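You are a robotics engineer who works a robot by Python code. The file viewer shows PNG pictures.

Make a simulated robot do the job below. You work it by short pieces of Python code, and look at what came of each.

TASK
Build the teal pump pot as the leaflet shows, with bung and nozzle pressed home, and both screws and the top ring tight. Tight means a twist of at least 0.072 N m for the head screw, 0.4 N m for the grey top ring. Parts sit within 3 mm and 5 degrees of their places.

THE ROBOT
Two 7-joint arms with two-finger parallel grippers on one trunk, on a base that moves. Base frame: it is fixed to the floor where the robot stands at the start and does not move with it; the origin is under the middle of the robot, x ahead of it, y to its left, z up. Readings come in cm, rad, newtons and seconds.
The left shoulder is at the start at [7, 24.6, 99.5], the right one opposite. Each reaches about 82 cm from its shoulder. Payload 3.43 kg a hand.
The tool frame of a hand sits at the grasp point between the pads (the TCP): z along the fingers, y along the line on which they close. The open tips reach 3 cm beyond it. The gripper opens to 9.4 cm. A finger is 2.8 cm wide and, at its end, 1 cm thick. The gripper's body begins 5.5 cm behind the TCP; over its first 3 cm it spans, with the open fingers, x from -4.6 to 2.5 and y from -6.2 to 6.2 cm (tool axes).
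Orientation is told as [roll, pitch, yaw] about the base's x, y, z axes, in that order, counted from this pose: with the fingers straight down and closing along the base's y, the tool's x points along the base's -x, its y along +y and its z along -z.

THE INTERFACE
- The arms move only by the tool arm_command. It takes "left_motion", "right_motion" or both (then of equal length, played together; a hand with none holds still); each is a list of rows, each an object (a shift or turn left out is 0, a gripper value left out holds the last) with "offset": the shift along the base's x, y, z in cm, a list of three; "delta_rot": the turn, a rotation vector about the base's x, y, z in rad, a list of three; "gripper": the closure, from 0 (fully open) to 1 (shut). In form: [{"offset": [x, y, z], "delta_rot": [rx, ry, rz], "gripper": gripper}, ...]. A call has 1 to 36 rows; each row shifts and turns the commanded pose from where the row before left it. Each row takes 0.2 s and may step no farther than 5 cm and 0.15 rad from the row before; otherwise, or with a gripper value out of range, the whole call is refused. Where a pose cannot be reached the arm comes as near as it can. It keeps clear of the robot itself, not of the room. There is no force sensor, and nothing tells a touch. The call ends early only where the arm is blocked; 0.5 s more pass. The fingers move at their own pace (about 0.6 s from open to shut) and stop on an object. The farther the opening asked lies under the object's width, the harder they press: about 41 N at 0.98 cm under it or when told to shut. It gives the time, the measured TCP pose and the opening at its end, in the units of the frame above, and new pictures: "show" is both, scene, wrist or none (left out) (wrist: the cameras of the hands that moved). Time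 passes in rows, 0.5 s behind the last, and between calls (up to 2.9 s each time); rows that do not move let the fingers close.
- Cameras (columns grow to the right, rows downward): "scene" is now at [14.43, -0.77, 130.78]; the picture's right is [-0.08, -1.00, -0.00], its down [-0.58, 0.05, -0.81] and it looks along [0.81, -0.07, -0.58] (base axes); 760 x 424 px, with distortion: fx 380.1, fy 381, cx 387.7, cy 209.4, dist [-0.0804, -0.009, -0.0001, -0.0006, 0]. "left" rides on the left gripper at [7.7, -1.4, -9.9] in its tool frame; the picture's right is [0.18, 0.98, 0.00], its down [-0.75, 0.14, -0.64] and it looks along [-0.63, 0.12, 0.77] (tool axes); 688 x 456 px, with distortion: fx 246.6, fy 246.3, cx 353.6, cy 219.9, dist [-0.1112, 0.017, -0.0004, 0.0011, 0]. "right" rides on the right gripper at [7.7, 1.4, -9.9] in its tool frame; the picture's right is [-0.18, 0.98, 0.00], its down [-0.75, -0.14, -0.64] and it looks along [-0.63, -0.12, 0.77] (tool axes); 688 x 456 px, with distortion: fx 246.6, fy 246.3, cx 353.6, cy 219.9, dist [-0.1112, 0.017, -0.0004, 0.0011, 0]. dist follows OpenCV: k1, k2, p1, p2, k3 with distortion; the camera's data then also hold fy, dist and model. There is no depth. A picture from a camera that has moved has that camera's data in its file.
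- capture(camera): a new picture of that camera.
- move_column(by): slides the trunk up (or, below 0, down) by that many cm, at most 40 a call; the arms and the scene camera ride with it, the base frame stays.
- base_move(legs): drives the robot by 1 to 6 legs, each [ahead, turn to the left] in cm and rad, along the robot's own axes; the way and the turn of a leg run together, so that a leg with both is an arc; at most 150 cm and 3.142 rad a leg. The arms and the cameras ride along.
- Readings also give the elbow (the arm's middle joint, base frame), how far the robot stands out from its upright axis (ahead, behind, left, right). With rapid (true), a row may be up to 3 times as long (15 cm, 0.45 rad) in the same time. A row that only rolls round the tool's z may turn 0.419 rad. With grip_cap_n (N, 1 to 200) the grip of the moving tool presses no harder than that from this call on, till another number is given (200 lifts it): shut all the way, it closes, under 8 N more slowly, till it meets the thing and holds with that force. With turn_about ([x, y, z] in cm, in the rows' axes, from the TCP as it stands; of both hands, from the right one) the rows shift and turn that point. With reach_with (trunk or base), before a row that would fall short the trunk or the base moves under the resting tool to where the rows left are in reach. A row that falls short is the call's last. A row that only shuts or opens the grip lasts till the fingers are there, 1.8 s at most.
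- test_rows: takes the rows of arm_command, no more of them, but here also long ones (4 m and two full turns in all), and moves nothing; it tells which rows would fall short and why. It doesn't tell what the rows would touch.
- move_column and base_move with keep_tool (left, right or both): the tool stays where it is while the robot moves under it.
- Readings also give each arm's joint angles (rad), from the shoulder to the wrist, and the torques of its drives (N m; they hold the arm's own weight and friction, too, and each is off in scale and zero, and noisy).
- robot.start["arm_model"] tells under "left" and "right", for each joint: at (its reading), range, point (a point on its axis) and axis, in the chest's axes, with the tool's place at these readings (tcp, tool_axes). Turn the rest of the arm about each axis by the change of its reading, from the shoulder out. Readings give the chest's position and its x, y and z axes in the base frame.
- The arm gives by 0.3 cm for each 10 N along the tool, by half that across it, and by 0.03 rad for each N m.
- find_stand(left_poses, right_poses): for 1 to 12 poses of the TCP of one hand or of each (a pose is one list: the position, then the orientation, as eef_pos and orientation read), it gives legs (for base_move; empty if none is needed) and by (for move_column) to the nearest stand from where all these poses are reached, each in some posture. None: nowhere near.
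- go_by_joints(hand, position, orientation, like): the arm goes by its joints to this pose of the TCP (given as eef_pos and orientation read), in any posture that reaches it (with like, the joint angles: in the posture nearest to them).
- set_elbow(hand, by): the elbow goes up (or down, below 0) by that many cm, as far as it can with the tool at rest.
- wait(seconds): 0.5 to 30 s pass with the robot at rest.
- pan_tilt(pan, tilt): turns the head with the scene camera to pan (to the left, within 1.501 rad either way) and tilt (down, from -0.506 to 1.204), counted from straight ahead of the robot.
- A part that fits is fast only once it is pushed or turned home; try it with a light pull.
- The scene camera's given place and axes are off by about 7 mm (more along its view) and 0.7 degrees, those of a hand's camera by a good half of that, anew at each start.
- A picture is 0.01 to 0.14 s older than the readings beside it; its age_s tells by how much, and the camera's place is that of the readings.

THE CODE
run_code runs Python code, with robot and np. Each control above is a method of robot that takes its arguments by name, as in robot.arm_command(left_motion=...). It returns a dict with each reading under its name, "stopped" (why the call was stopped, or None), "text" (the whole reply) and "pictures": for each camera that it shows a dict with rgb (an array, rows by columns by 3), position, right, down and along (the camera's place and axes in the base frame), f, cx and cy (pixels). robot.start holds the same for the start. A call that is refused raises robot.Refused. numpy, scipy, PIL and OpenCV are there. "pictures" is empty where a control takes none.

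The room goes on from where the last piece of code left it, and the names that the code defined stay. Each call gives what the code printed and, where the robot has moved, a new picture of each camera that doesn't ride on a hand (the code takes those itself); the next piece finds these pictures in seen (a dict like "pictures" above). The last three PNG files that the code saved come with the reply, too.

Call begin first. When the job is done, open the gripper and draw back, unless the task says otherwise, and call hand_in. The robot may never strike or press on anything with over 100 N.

Request:
begin()

```text
The code runs in /workdir/runs/start0.
time_s: 0.0
left_eef_pos: [45.57, 19.34, 108.56]
left_orientation: [0.0, 0.0, 0.0]
left_grip_width: 9.4
left_joint angles: [2.96, 0.325, 0.45, 1.595, 0.211, -1.841, 1.018]
left_joint torques: [9.67, -1.34, 2.83, -6.9, -0.08, -0.04, -0.15]
left_elbow: [14.67, 32.37, 126.28]
right_eef_pos: [41.7, -56.86, 102.6]
right_orientation: [-0.001, -0.001, 0.001]
right_grip_width: 9.41
right_joint angles: [2.674, 0.108, -0.934, 1.37, 0.827, -1.688, -0.442]
right_joint torques: [11.93, -6.48, -3.34, -7.5, -0.15, -0.07, -0.17]
right_elbow: [21.4, -30.13, 124.1]
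trunk travel left (down, up): [-57.5, 26.5]
robot x, y, heading: [0.01, -0.15, 0.003]
stands out: [51.5, 27.2, 39.9, 63.1]
chest position: [0.01, -0.02, 99.47]
chest axes: [[1.0, 0.0, -0.0001], [0.0, 1.0, 0.0001], [0.0001, -0.0001, 1.0]]
head pan, tilt: [-0.08, 0.62]
at 0 s; pictures: scene
```

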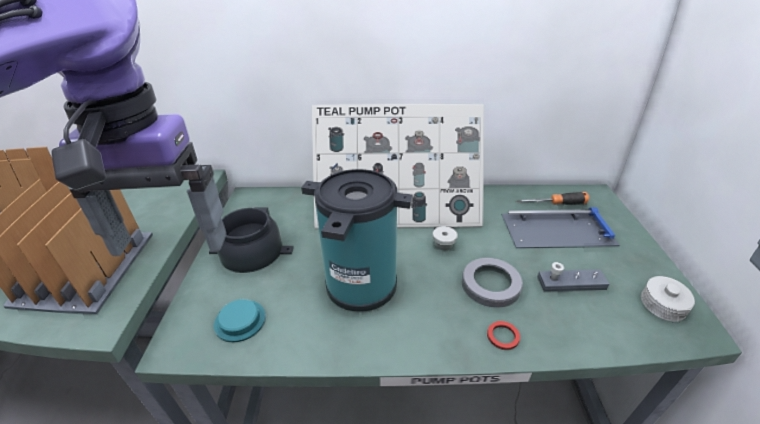

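```python
from PIL import Image
import cv2, json
s=robot.start
for k,v in s.items():
    if k not in('pictures','text'): print(k,v)
for k,v in s['pictures'].items():
    print(k,{a:b for a,b in v.items() if a!='rgb'})
def save(p,name,scale=2,crop=None):
    im=p['rgb'] if isinstance(p,dict) else p
    if crop: im=im[crop[1]:crop[3],crop[0]:crop[2]]
    im=cv2.resize(im,None,fx=scale,fy=scale,interpolation=cv2.INTER_CUBIC)
    Image.fromarray(im).save(name+'.png')
save(s['pictures']['scene'],'a',2)
r=robot.capture(camera='left');save(r['pictures']['left'],'l',1.5)
print(r['pictures']['left'].keys())
r=robot.capture(camera='right');save(r['pictures']['right'],'r',1.5)
```

```text
stopped None
time_s 0.0
left_eef_pos [45.57, 19.34, 108.56]
left_orientation [0.0, 0.0, 0.0]
left_grip_width 9.4
left_joint angles [2.96, 0.325, 0.45, 1.595, 0.211, -1.841, 1.018]
left_joint torques [9.67, -1.34, 2.83, -6.9, -0.08, -0.04, -0.15]
left_elbow [14.67, 32.37, 126.28]
right_eef_pos [41.7, -56.86, 102.6]
right_orientation [-0.001, -0.001, 0.001]
right_grip_width 9.41
right_joint angles [2.674, 0.108, -0.934, 1.37, 0.827, -1.688, -0.442]
right_joint torques [11.93, -6.48, -3.34, -7.5, -0.15, -0.07, -0.17]
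right_elbow [21.4, -30.13, 124.1]
trunk travel left (down, up) [-57.5, 26.5]
robot x, y, heading [0.01, -0.15, 0.003]
stands out [51.5, 27.2, 39.9, 63.1]
chest position [0.01, -0.02, 99.47]
chest axes [[1.0, 0.0, -0.0001], [0.0, 1.0, 0.0001], [0.0001, -0.0001, 1.0]]
head pan, tilt [-0.08, 0.62]
arm_model {'left': {'at': [2.96008, 0.32463, 0.45064, 1.59541, 0.21171, -1.84167, 1.01718], 'range': [[-1.15192, 2.96706], [-0.40143, 2.56563], [-2.56563, 2.56563], [0.03491, 2.51327], [-2.86234, 2.86234], [-2.86234, 2.86234], [-3.00197, 3.00197]], 'point': [[6.99, 17.72, 0.01], [6.99, 24.64, 0.01], [8.47, 27.41, 8.1], [14.64, 32.65, 26.92], [24.91, 29.07, 29.16], [45.52, 19.5, 28.06], [45.52, 19.5, 22.56]], 'axis': [[0.0, -1.0, 0.0001], [-0.9836, 0.0, 0.1804], [-0.171, -0.3191, -0.9322], [0.3766, 0.8531, -0.3611], [-0.906, 0.4205, 0.0486], [-0.7368, -0.4557, 0.4994], [-0.001, 0.0, 1.0]], 'slides': [False, False, False, False, False, False, False], 'tcp': [45.53, 19.5, 9.06], 'tool_axes': [[-1.0, -0.0007, -0.001], [-0.0007, 1.0, 0.0], [0.001, 0.0, -1.0]]}, 'right': {'at': [2.67332, 0.10734, -0.93323, 1.37096, 0.82746, -1.68756, -0.44087], 'range': [[-1.15192, 2.96706], [-0.40143, 2.56563], [-2.56563, 2.56563], [0.03491, 2.51327], [-2.86234, 2.86234], [-2.86234, 2.86234], [-3.00197, 3.00197]], 'point': [[6.99, -17.7, 0.01], [6.99, -24.62, 0.01], [10.89, -25.55, 7.72], [21.44, -30.09, 24.68], [28.57, -38.54, 25.72], [41.57, -56.83, 22.03], [41.57, -56.83, 16.53]], 'axis': [[0.0, -1.0, 0.0001], [0.8924, 0.0, -0.4513], [0.4487, -0.1071, 0.8873], [0.7459, 0.5917, -0.3058], [0.5716, -0.8043, -0.1623], [-0.3693, -0.7833, -0.5001], [0.0004, -0.0003, -1.0]], 'slides': [False, False, False, False, False, False, False], 'tcp': [41.58, -56.84, 3.03], 'tool_axes': [[-1.0, 0.0, -0.0004], [0.0,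 1.0, -0.0003], [0.0004, -0.0003, -1.0]]}}
scene {'position': array([ 14.43,  -0.77, 130.78]), 'right': array([-8.030e-02, -9.968e-01, -1.000e-04]), 'down': array([-0.5792,  0.0467, -0.8138]), 'along': array([ 0.8112, -0.0653, -0.5811]), 'f': 380.1, 'cx': 387.7, 'cy': 209.4, 'fy': 381.0, 'dist': array([-0.0804, -0.009 , -0.0001, -0.0006,  0.    ]), 'model': 'radial', 'age_s': 0.129}
right {'position': array([ 33.98, -55.53, 112.48]), 'right': array([0.1837, 0.983 , 0.0018]), 'down': array([ 0.7541, -0.1422,  0.6412]), 'along': array([ 0.6305, -0.1165, -0.7674]), 'f': 246.6, 'cx': 353.6, 'cy': 219.9, 'fy': 246.3, 'dist': array([-0.1112,  0.017 , -0.0004,  0.0011,  0.    ]), 'model': 'radial', 'age_s': 0.114}
left {'position': array([ 37.82,  18.04, 118.57]), 'right': array([-1.845e-01,  9.829e-01, -2.000e-04]), 'down': array([0.753 , 0.1415, 0.6426]), 'along': array([ 0.6316,  0.1184, -0.7662]), 'f': 246.6, 'cx': 353.6, 'cy': 219.9, 'fy': 246.3, 'dist': array([-0.1112,  0.017 , -0.0004,  0.0011,  0.    ]), 'model': 'radial', 'age_s': 0.131}
dict_keys(['position', 'right', 'down', 'along', 'f', 'cx', 'cy', 'fy', 'dist', 'model', 'age_s', 'rgb'])
at 0 s; pictures: a.png, l.png, r.png
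```

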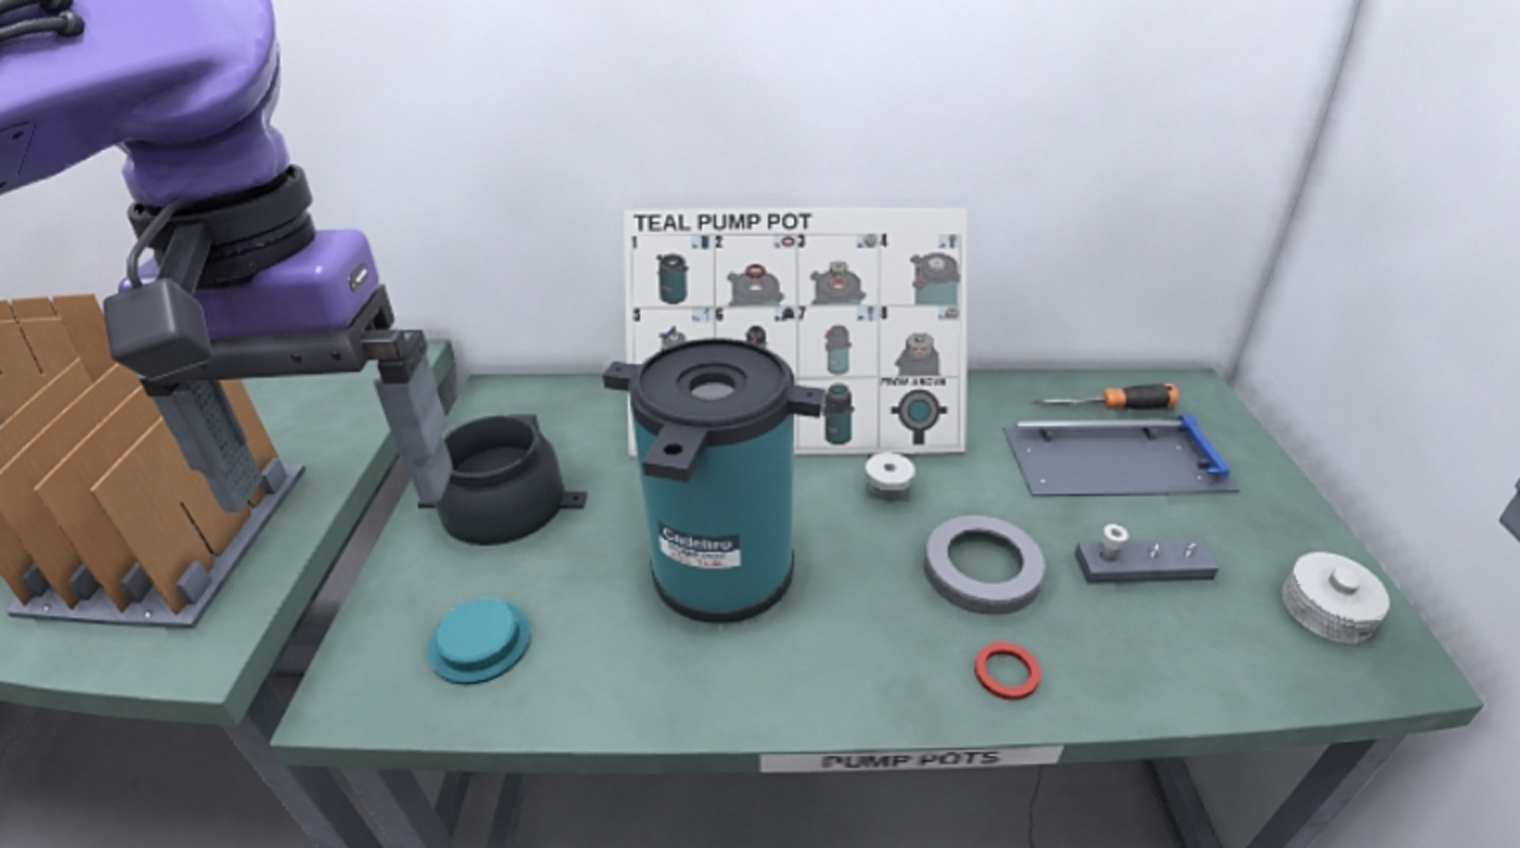

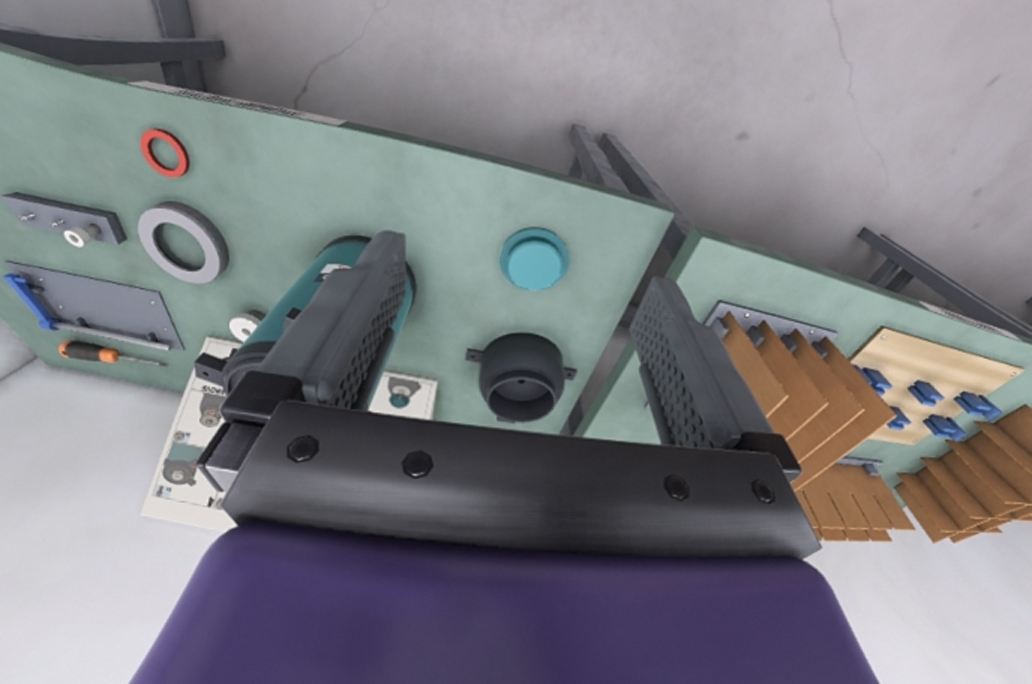

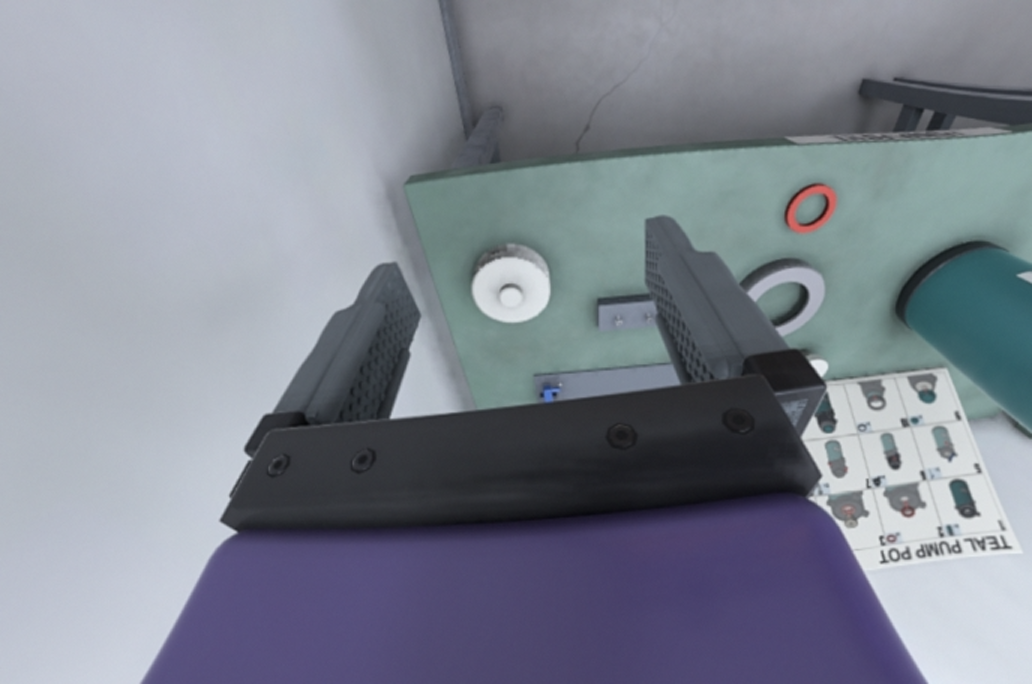

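```python
from scipy.spatial.transform import Rotation as Rot
from scipy.optimize import least_squares
np.set_printoptions(precision=3,suppress=True,linewidth=160)
R0=np.diag([-1.,1,-1])
def o2R(o): return Rot.from_euler('xyz',o).as_matrix()@R0
def R2o(R): return Rot.from_matrix(R@R0.T).as_euler('xyz')
def Kof(p): return np.array([[p['f'],0,p['cx']],[0,p['fy'],p['cy']],[0,0,1.]])
def camR(p):
    M=np.array([p['right'],p['down'],p['along']],float).T
    U,_,Vt=np.linalg.svd(M); return U@Vt
def ray(p,uv):
    uv=np.array(uv,float).reshape(-1,1,2)
    n=cv2.undistortPointsIter(uv,Kof(p),np.array(p['dist'],float),None,None,(cv2.TERM_CRITERIA_COUNT|cv2.TERM_CRITERIA_EPS,100,1e-9)).reshape(-1,2)
    d=np.c_[n,np.ones(len(n))]@camR(p).T
    d/=np.linalg.norm(d,axis=1)[:,None]
    return d[0] if len(d)==1 else d
def proj(p,X):
    X=np.array(X,float).reshape(-1,3)
    c=(X-p['position'])@camR(p)
    x=c[:,0]/c[:,2];y=c[:,1]/c[:,2];r2=x*x+y*y
    k1,k2,p1,p2,k3=p['dist']
    f=1+k1*r2+k2*r2**2+k3*r2**3
    xd=x*f+2*p1*x*y+p2*(r2+2*x*x);yd=y*f+p1*(r2+2*y*y)+2*p2*x*y
    o=np.c_[p['f']*xd+p['cx'],p['fy']*yd+p['cy']]
    return o[0] if len(o)==1 else o
def onz(p,uv,z):
    d=ray(p,uv);o=np.array(p['position'])
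    if d.ndim==1: return o+d*(z-o[2])/d[2]
    return o+d*((z-o[2])/d[:,2])[:,None]
def tri(obs):
    A=np.zeros((3,3));b=np.zeros(3)
    for p,uv in obs:
        d=ray(p,uv);M=np.eye(3)-np.outer(d,d);A+=M;b+=M@p['position']
    X=np.linalg.solve(A,b)
    return X,[np.round(proj(p,X)-uv,1) for p,uv in obs]
S0=s['pictures']['scene'];L0=s['pictures']['left'];Rr0=s['pictures']['right']
def P(x,y,k): return ((x+.5)/k-.5,(y+.5)/k-.5)
print('red ring',tri([(S0,P(1008,669,2)),(L0,P(164,152,1.5)),(Rr0,P(811,208,1.5))]))
print('bellows top',tri([(S0,P(1345,577,2)),(Rr0,P(511,295,1.5))]))
print('teal',tri([(S0,P(476,630,2)),(L0,P(533,265,1.5))]))
print('table corner L',tri([(S0,P(272,745,2)),(L0,P(674,212,1.5))]))
print('table corner R',tri([(S0,P(1483,706,2)),(Rr0,P(405,182,1.5))]))
print('leaflet top R',tri([(S0,P(967,209,2)),(L0,P(141,515,1.5))]))
print('leaflet top L',tri([(S0,P(625,210,2)),(Rr0,P(1022,551,1.5))]))
print('leaflet bot L',tri([(S0,P(630,456,2)),(Rr0,P(947,368,1.5)),(L0,P(438,380,1.5))]))
print('nozzle',tri([(S0,P(1115,533,2)),(L0,P(75,237,1.5))]))
```

```text
red ring (array([ 54.733, -25.739,  72.839]), [array([ 2.8, -0.3]), array([ 2.7, -1.2]), array([1.2, 1.7])])
bellows top (array([ 59.051, -62.466,  75.38 ]), [array([0.8, 1.9]), array([0.7, 2.1])])
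teal (array([62.488, 23.371, 74.111]), [array([ 1.9, -2.2]), array([ 1.9, -1.7])])
table corner L (array([53.256, 41.315, 69.77 ]), [array([ 1. , -0.3]), array([ 0.8, -0.2])])
table corner R (array([ 44.59 , -71.506,  71.16 ]), [array([1.8, 1.9]), array([1.7, 2.5])])
leaflet top R (array([ 98.966, -30.07 ,  99.968]), [array([-0.3, -2.4]), array([ 0.7, -2.7])])
leaflet top L (array([105.271,  10.385,  98.124]), [array([ 0. , -0.1]), array([-0.1, -0.2])])
leaflet bot L (array([89.647, 10.951, 72.817]), [array([ 1.5, -1.6]), array([0.5, 0.6]), array([ 1.5, -1.8])])
nozzle (array([ 65.472, -38.745,  78.851]), [array([ 0.3, -1.8]), array([ 1. , -1.5])])
at 0 s; pictures: none, as the robot has not moved
```

```python
for n,uv,z in [('pot base',(722,565),73),('grey ring',(985,555),74),('bung',(890,467),76),('head',(490,445),80),('screwdriver tip',(1033,403),73),('sd handle end',(1178,395),73.5),('tube tip',(1018,425),75),('blue',(1190,420),75),('blue end',(1225,472),74),('tab back L',(470,375),72),('tab back R',(1216,369),72),('leaf bot R',(966,451),72.3),('leaf bot L',(630,456),72.3)]:
    print(n,onz(S0,P(*uv,2),z))
for z in (94,96,98,100): print('pot top',onz(S0,P(712,380,2),z))
last={'r':s}
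def upd(r):
    last['r']=r; return r
def pose(h):
    r=last['r']; return np.array(r[h+'_eef_pos']),o2R(r[h+'_orientation'])
def mkrows(p0,Ra,p1,Rb,step=3.0,rstep=0.12,n=None,grip=None):
    dp=np.array(p1,float)-p0; rv=Rot.from_matrix(Rb@Ra.T).as_rotvec()
    if n is None: n=int(max(1,np.ceil(np.linalg.norm(dp)/step),np.ceil(np.linalg.norm(rv)/rstep)))
    rows=[{'offset':(dp/n).tolist(),'delta_rot':(rv/n).tolist()} for i in range(n)]
    if grip is not None:
        for x in rows:x['gripper']=grip
    return rows
p,R=pose('right')
rows=mkrows(p,R,[55,-35,112],o2R([0,-0.4,0]))+mkrows(np.array([55,-35,112.]),o2R([0,-0.4,0]),[78,-22,98],o2R([0,-0.8,0.0]))
print(len(rows))
t=robot.test_rows(right_motion=rows);print(t['text'] if isinstance(t,dict) else t)
```

```text
pot base [69.746  0.371 73.   ]
grey ring [ 67.882 -26.818  74.   ]
bung [ 80.527 -19.17   76.   ]
head [82.985 25.538 80.   ]
screwdriver tip [ 96.071 -42.486  73.   ]
sd handle end [ 95.675 -63.558  73.5  ]
tube tip [ 88.612 -37.362  75.   ]
blue [ 87.822 -60.518  75.   ]
blue end [ 78.438 -60.342  74.   ]
tab back L [111.241  36.54   72.   ]
tab back R [104.17 -75.03  72.  ]
leaf bot R [ 87.322 -30.623  72.3  ]
leaf bot L [89.714 11.372 72.3  ]
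pot top [72.275  0.33  94.   ]
pot top [69.13   0.271 96.   ]
pot top [65.984  0.211 98.   ]
pot top [ 62.839   0.151 100.   ]
20
every row is in reach
at 0 s; pictures: scene
```

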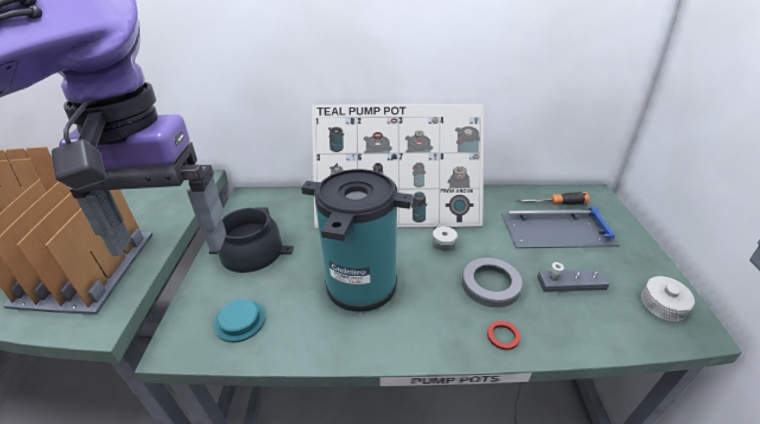

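```python
def arm(h,rows,show=None,**kw):
    out=None
    for i in range(0,len(rows),36):
        a={h+'_motion':rows[i:i+36]}
        if show and i+36>=len(rows): a['show']=show
        out=upd(robot.arm_command(**a,**kw))
        if out['stopped']: print('STOPPED',out['stopped']);break
    return out
def st(h):
    r=last['r'];print(h,r[h+'_eef_pos'],r[h+'_orientation'],'w',r[h+'_grip_width'],'q',r[h+'_joint angles'],'t',r['time_s'])
def move(h,p1,o=None,show=None,step=3.0,rstep=0.12,n=None,grip=None,**kw):
    p,R=pose(h)
    Rb=R if o is None else (o if np.shape(o)==(3,3) else o2R(o))
    r=arm(h,mkrows(p,R,p if p1 is None else p1,Rb,step,rstep,n,grip),show,**kw)
    return r
def cap(c):
    r=robot.capture(camera=c); return r['pictures'][c]
r=move('right',[55,-35,112],[0,-0.4,0]);print(r['text'])
r=move('right',[77,-22,101],[0,-0.75,0.1],show='wrist');st('right')
A1=r['pictures']['right'];save(A1['rgb'][::-1,::-1],'r',2)
```

```text
time_s: 2.7
left_eef_pos: [45.58, 19.31, 108.56]
left_orientation: [0.0, 0.0, 0.0]
left_grip_width: 9.4
left_joint angles: [2.96, 0.325, 0.45, 1.595, 0.211, -1.841, 1.018]
left_joint torques: [9.73, -0.97, 2.68, -6.99, -0.05, -0.07, -0.14]
left_elbow: [14.67, 32.37, 126.28]
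right_eef_pos: [54.78, -34.9, 111.97]
right_orientation: [0.002, -0.402, -0.003]
right_grip_width: 9.41
right_joint angles: [2.813, -0.279, -0.641, 1.421, 1.072, -1.504, -0.147]
right_joint torques: [13.44, -0.11, -4.22, -8.13, 0.08, 0.28, -0.15]
right_elbow: [18.4, -18.42, 125.66]
right joints allow a turn about the tool's z of: [0.698, -2.967]
trunk travel left (down, up): [-57.5, 26.5]
robot x, y, heading: [0.01, -0.15, 0.003]
stands out: [57.2, 27.2, 39.9, 41.1]
chest position: [0.01, -0.03, 99.5]
chest axes: [[1.0, 0.0, -0.0001], [0.0, 1.0, 0.0003], [0.0001, -0.0003, 1.0]]
head pan, tilt: [-0.08, 0.62]
right [76.92, -21.94, 100.84] [0.002, -0.748, 0.096] w 9.41 q [2.258, -0.222, -0.407, 0.871, 0.932, -0.878, -0.14] t 5.3
at 5 s; pictures: scene, r.png
```

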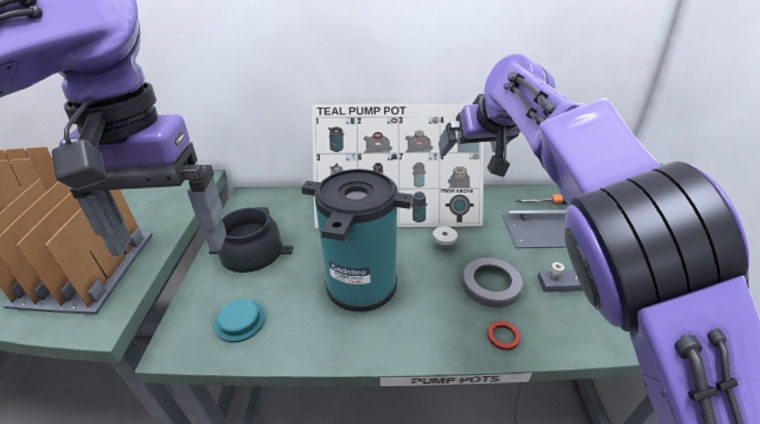

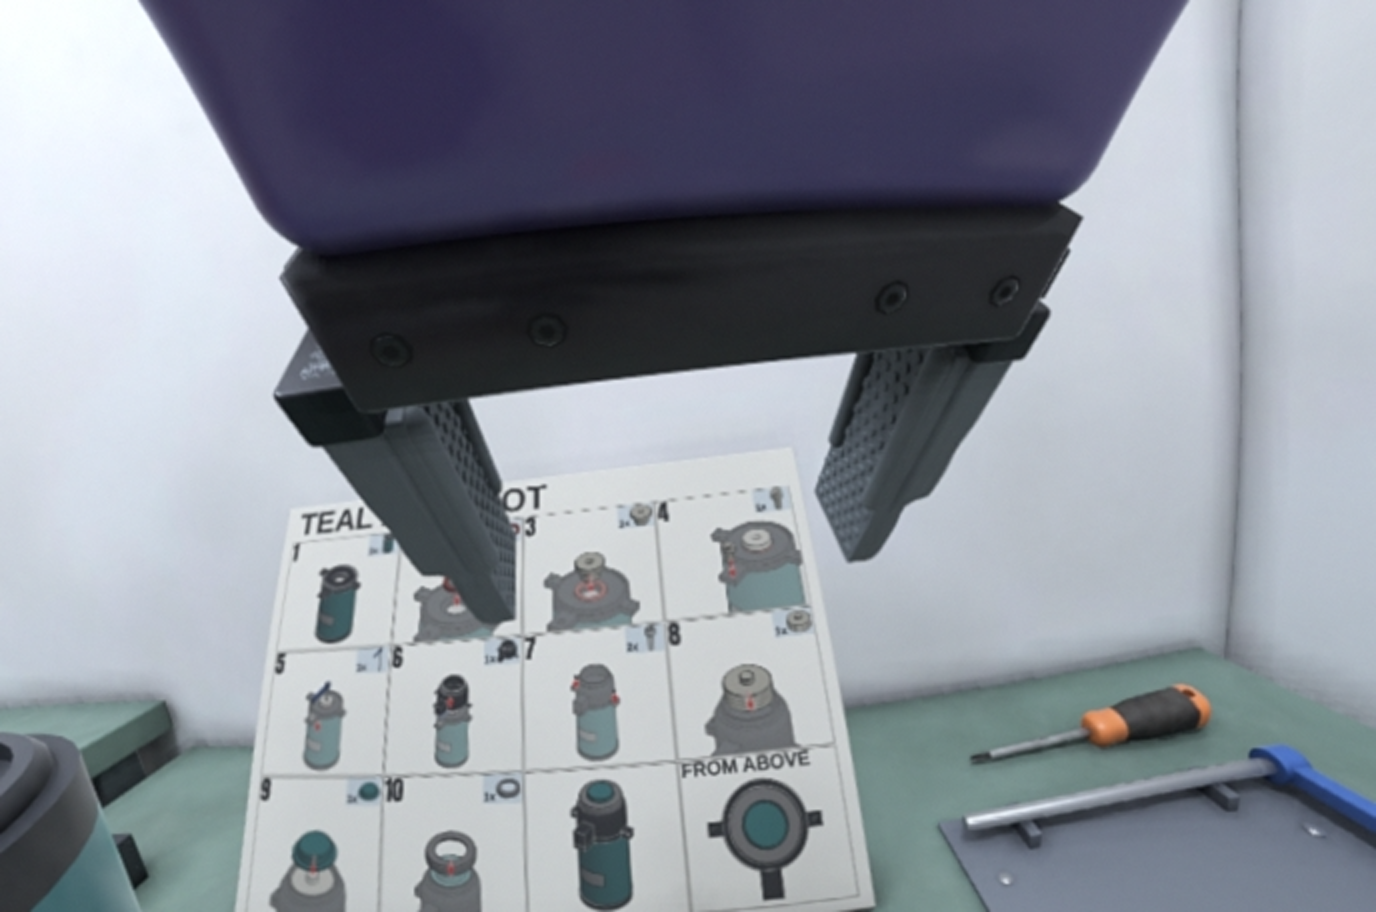

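```python
r=upd(robot.pan_tilt(pan=0,tilt=1.2));Sd=r['pictures']['scene'];save(Sd,'a',2)
print(Sd['position'])
print('leaflet corners',tri([(S0,P(967,209,2)),(A1,(687-P(791,448,2)[0],455-P(791,448,2)[1]))]),tri([(S0,P(625,210,2)),(A1,(687-P(290,509,2)[0],455-P(290,509,2)[1]))]),tri([(S0,P(966,451,2)),(A1,(687-P(874,905,2)[0],455-P(874,905,2)[1]))]))
```

```text
[ 10.93   0.01 126.22]
leaflet corners (array([103.073, -32.21 ,  97.94 ]), [array([ 2.2, -0.4]), array([ 3.2, -1.2])]) (array([105.242,  10.354,  98.195]), [array([ 0.1, -0.4]), array([ 0.2, -0.5])]) (array([ 86.085, -30.586,  73.178]), [array([1.8, 0.3]), array([3.9, 0.4])])
at 7 s; pictures: scene, a.png
```

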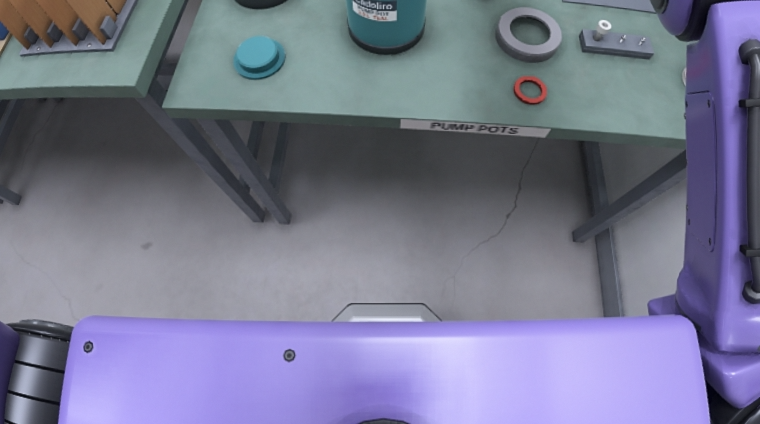

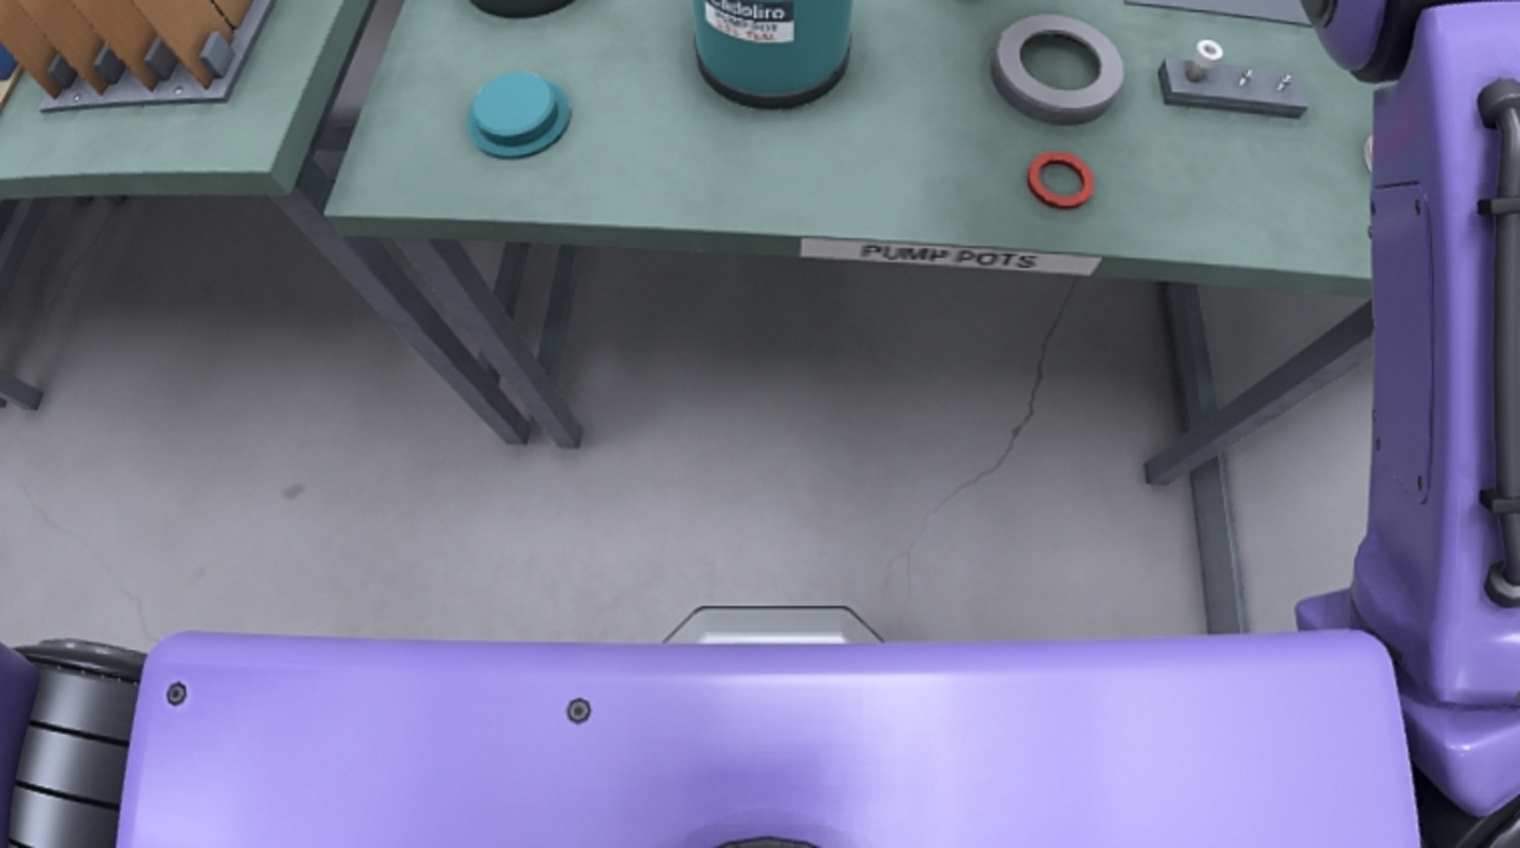

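```python
r=move('right',[48,-33,112],[0,-0.2,0]);st('right')
r=upd(robot.pan_tilt(pan=-0.05,tilt=0.95))
r=upd(robot.base_move(legs=[[22,0]]));print(r['text'])
S1=r['pictures']['scene'];save(S1,'a',2)
```

```text
right [48.21, -33.12, 112.04] [0.003, -0.206, 0.01] w 9.41 q [2.967, -0.276, -0.529, 1.529, 0.944, -1.702, 0.009] t 9.5
time_s: 12.5
left_eef_pos: [67.56, 19.61, 108.55]
left_orientation: [0.0, -0.002, 0.001]
left_grip_width: 9.4
left_joint angles: [2.96, 0.325, 0.45, 1.597, 0.211, -1.84, 1.018]
left_joint torques: [9.67, -0.82, 2.57, -6.5, -0.17, 0.04, -0.17]
left_elbow: [36.74, 32.65, 126.24]
right_eef_pos: [70.2, -32.9, 112.06]
right_orientation: [0.003, -0.206, 0.012]
right_grip_width: 9.41
right_joint angles: [2.965, -0.274, -0.529, 1.527, 0.944, -1.703, 0.01]
right_joint torques: [11.14, -0.5, -3.47, -7.54, 0.0, 0.22, -0.23]
right_elbow: [36.64, -18.29, 126.92]
trunk travel left (down, up): [-57.6, 26.4]
robot x, y, heading: [22.28, -0.04, 0.004]
stands out: [51.3, 27.2, 39.9, 39.4]
chest position: [21.94, -0.05, 99.56]
chest axes: [[1.0, 0.0019, 0.0016], [-0.0019, 1.0, 0.0], [-0.0016, 0.0, 1.0]]
head pan, tilt: [-0.049, 0.951]
at 12 s; pictures: scene, a.png
```

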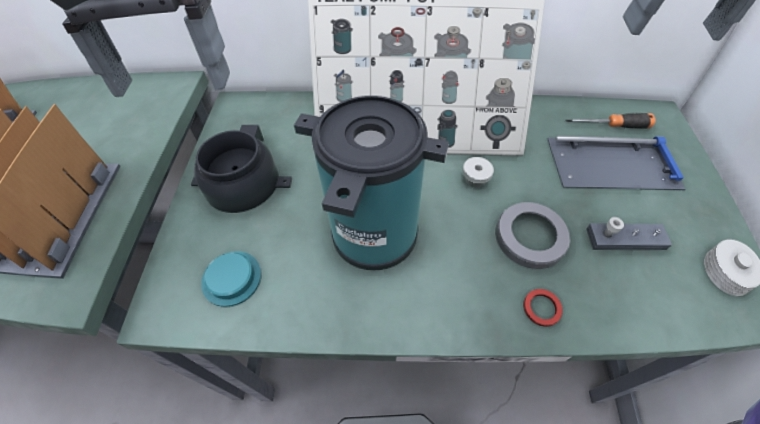

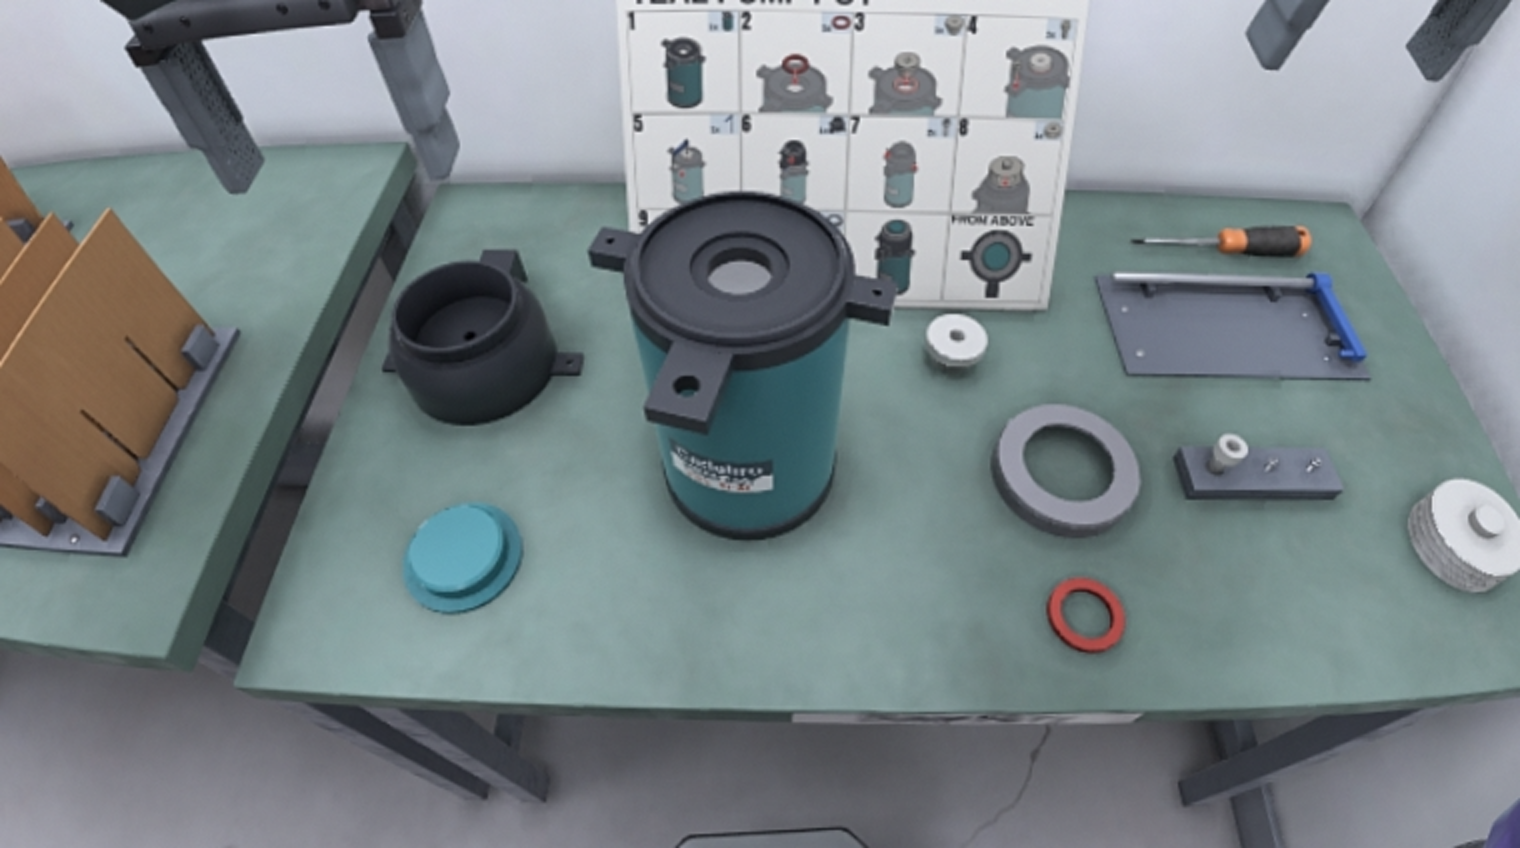

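```python
LB0=np.array([89.7,11.2,72.5]);LB1=np.array([86.9,-30.6,72.5]);LT0=np.array([105.2,10.3,98.1])
def leaf(p,u0=0,u1=1,v0=0,v1=1,ppc=32):
    W=int(42*(u1-u0)*ppc);H=int(30*(v1-v0)*ppc)
    u,v=np.meshgrid(np.linspace(u0,u1,W),np.linspace(v0,v1,H))
    X=LT0+u[...,None]*(LB1-LB0)+v[...,None]*(LB0-LT0)
    m=proj(p,X.reshape(-1,3)).reshape(H,W,2).astype(np.float32)
    return cv2.remap(p['rgb'],m[...,0],m[...,1],cv2.INTER_CUBIC)
r=move('right',[80,-22,104],[0,-0.7,0.0]);
r=move('right',[92,-20,95],[0,-0.95,0.05],show='wrist');st('right')
A2=r['pictures']['right'];save(A2['rgb'][::-1,::-1],'r',2)
save(leaf(A2),'lf',1)
```

```text
right [91.8, -19.91, 95.02] [0.004, -0.952, 0.049] w 9.41 q [2.58, -0.089, 0.026, 1.604, 0.757, -0.031, -0.679] t 15.9
at 16 s; pictures: scene, r.png, lf.png
```

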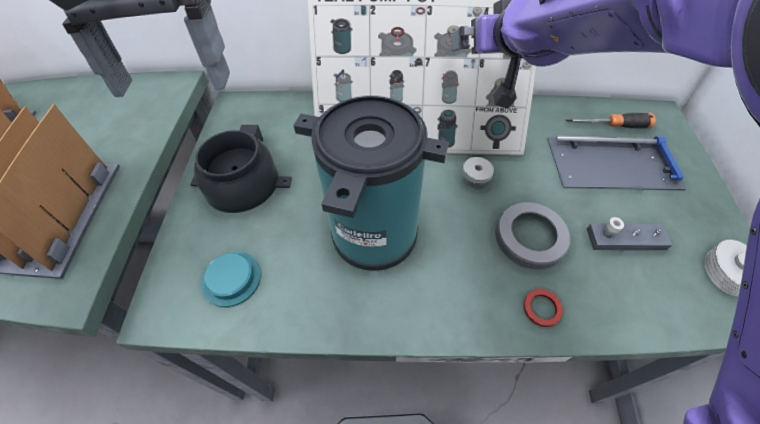

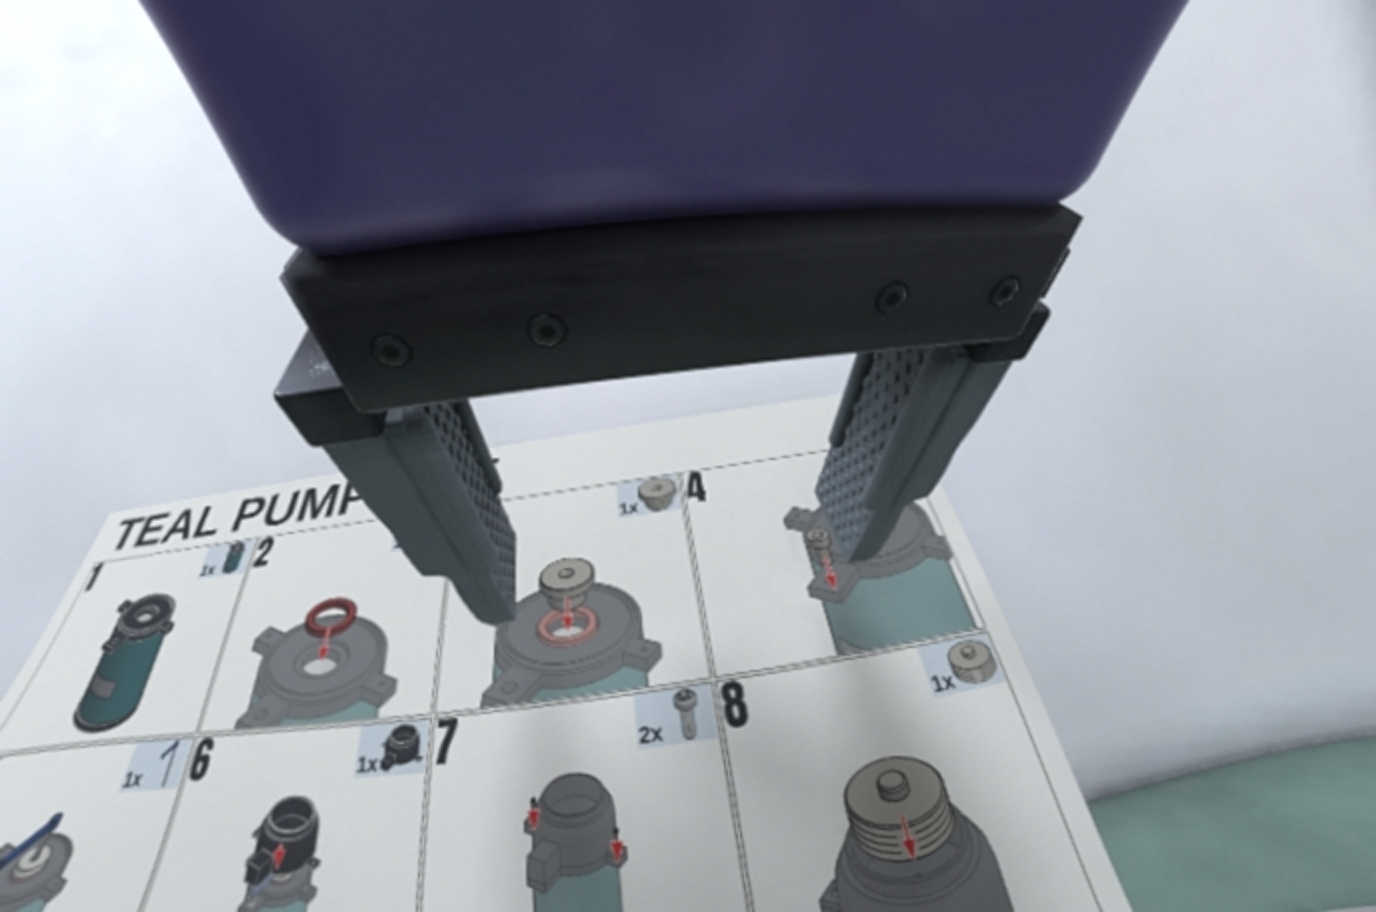

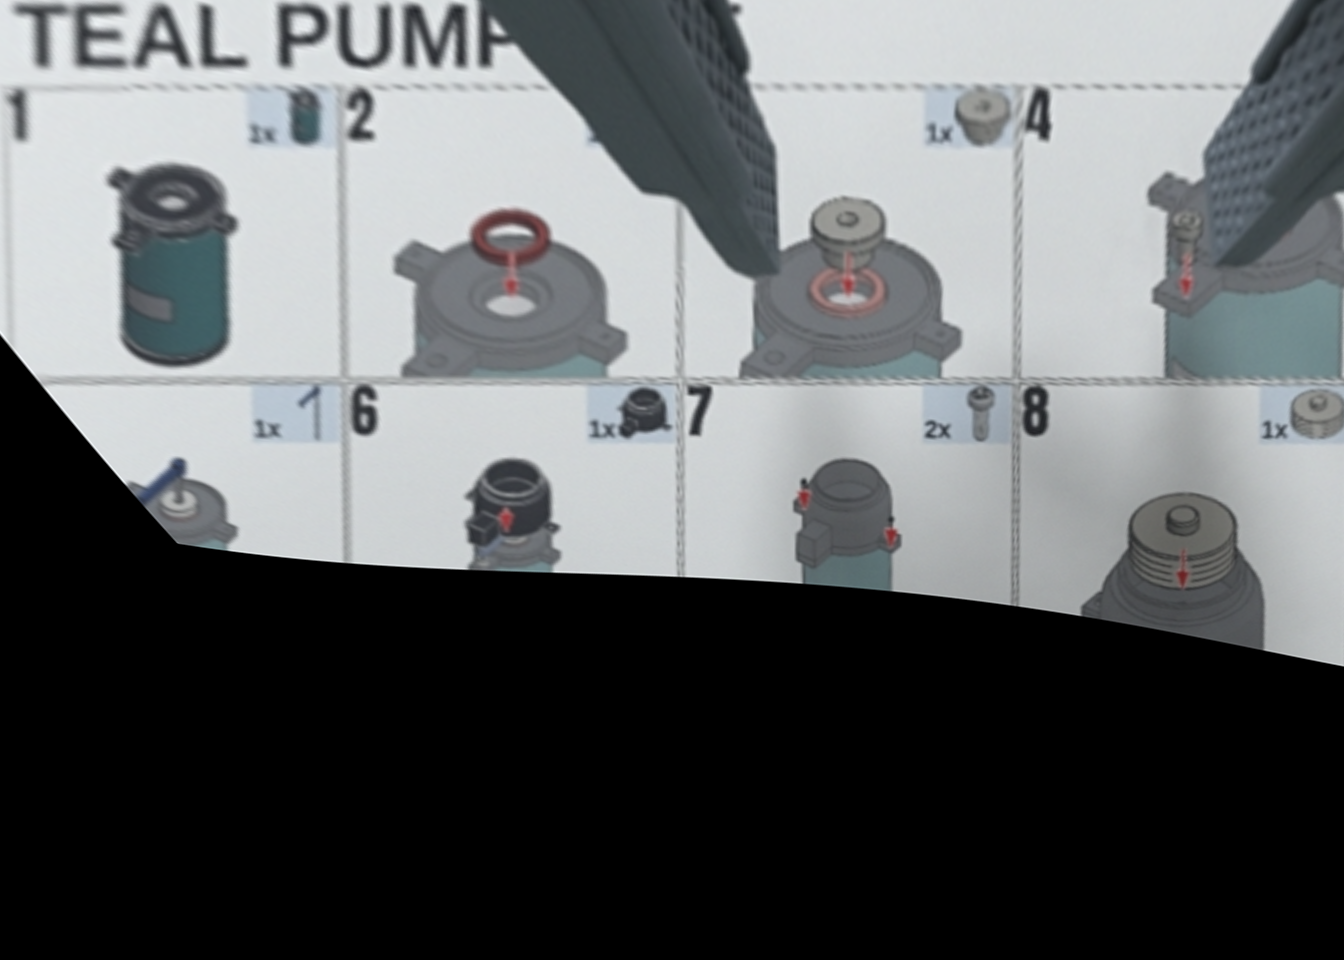

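```python
r=move('right',[88,-21,88],[0,-0.4,0.2],show='wrist');st('right')
A3=r['pictures']['right']
save(leaf(A3,0.2,1,0.35,1,40),'lf',1)
r=move('right',[78,-26,104],[0,-0.3,0.0]);
r=move('left',[85,19,105],[0,-0.4,-0.3])
r=move('left',[91,12,92],[0,-0.45,-0.6],show='wrist');st('left')
A4=r['pictures']['left'];save(A4['rgb'][::-1,::-1],'l',2)
save(leaf(A4,0,.75,0.35,1,40),'lf2',1)
```

```text
right [88.04, -21.12, 88.04] [-0.002, -0.403, 0.199] w 9.41 q [2.416, -0.222, -0.19, 1.384, 0.756, -0.822, -0.276] t 17.4
left [90.82, 11.8, 92.13] [0.0, -0.451, -0.602] w 9.4 q [2.166, 0.272, 0.756, 1.1, -0.412, -1.077, 0.157] t 23.1
at 23 s; pictures: scene, lf.png, l.png, lf2.png
```

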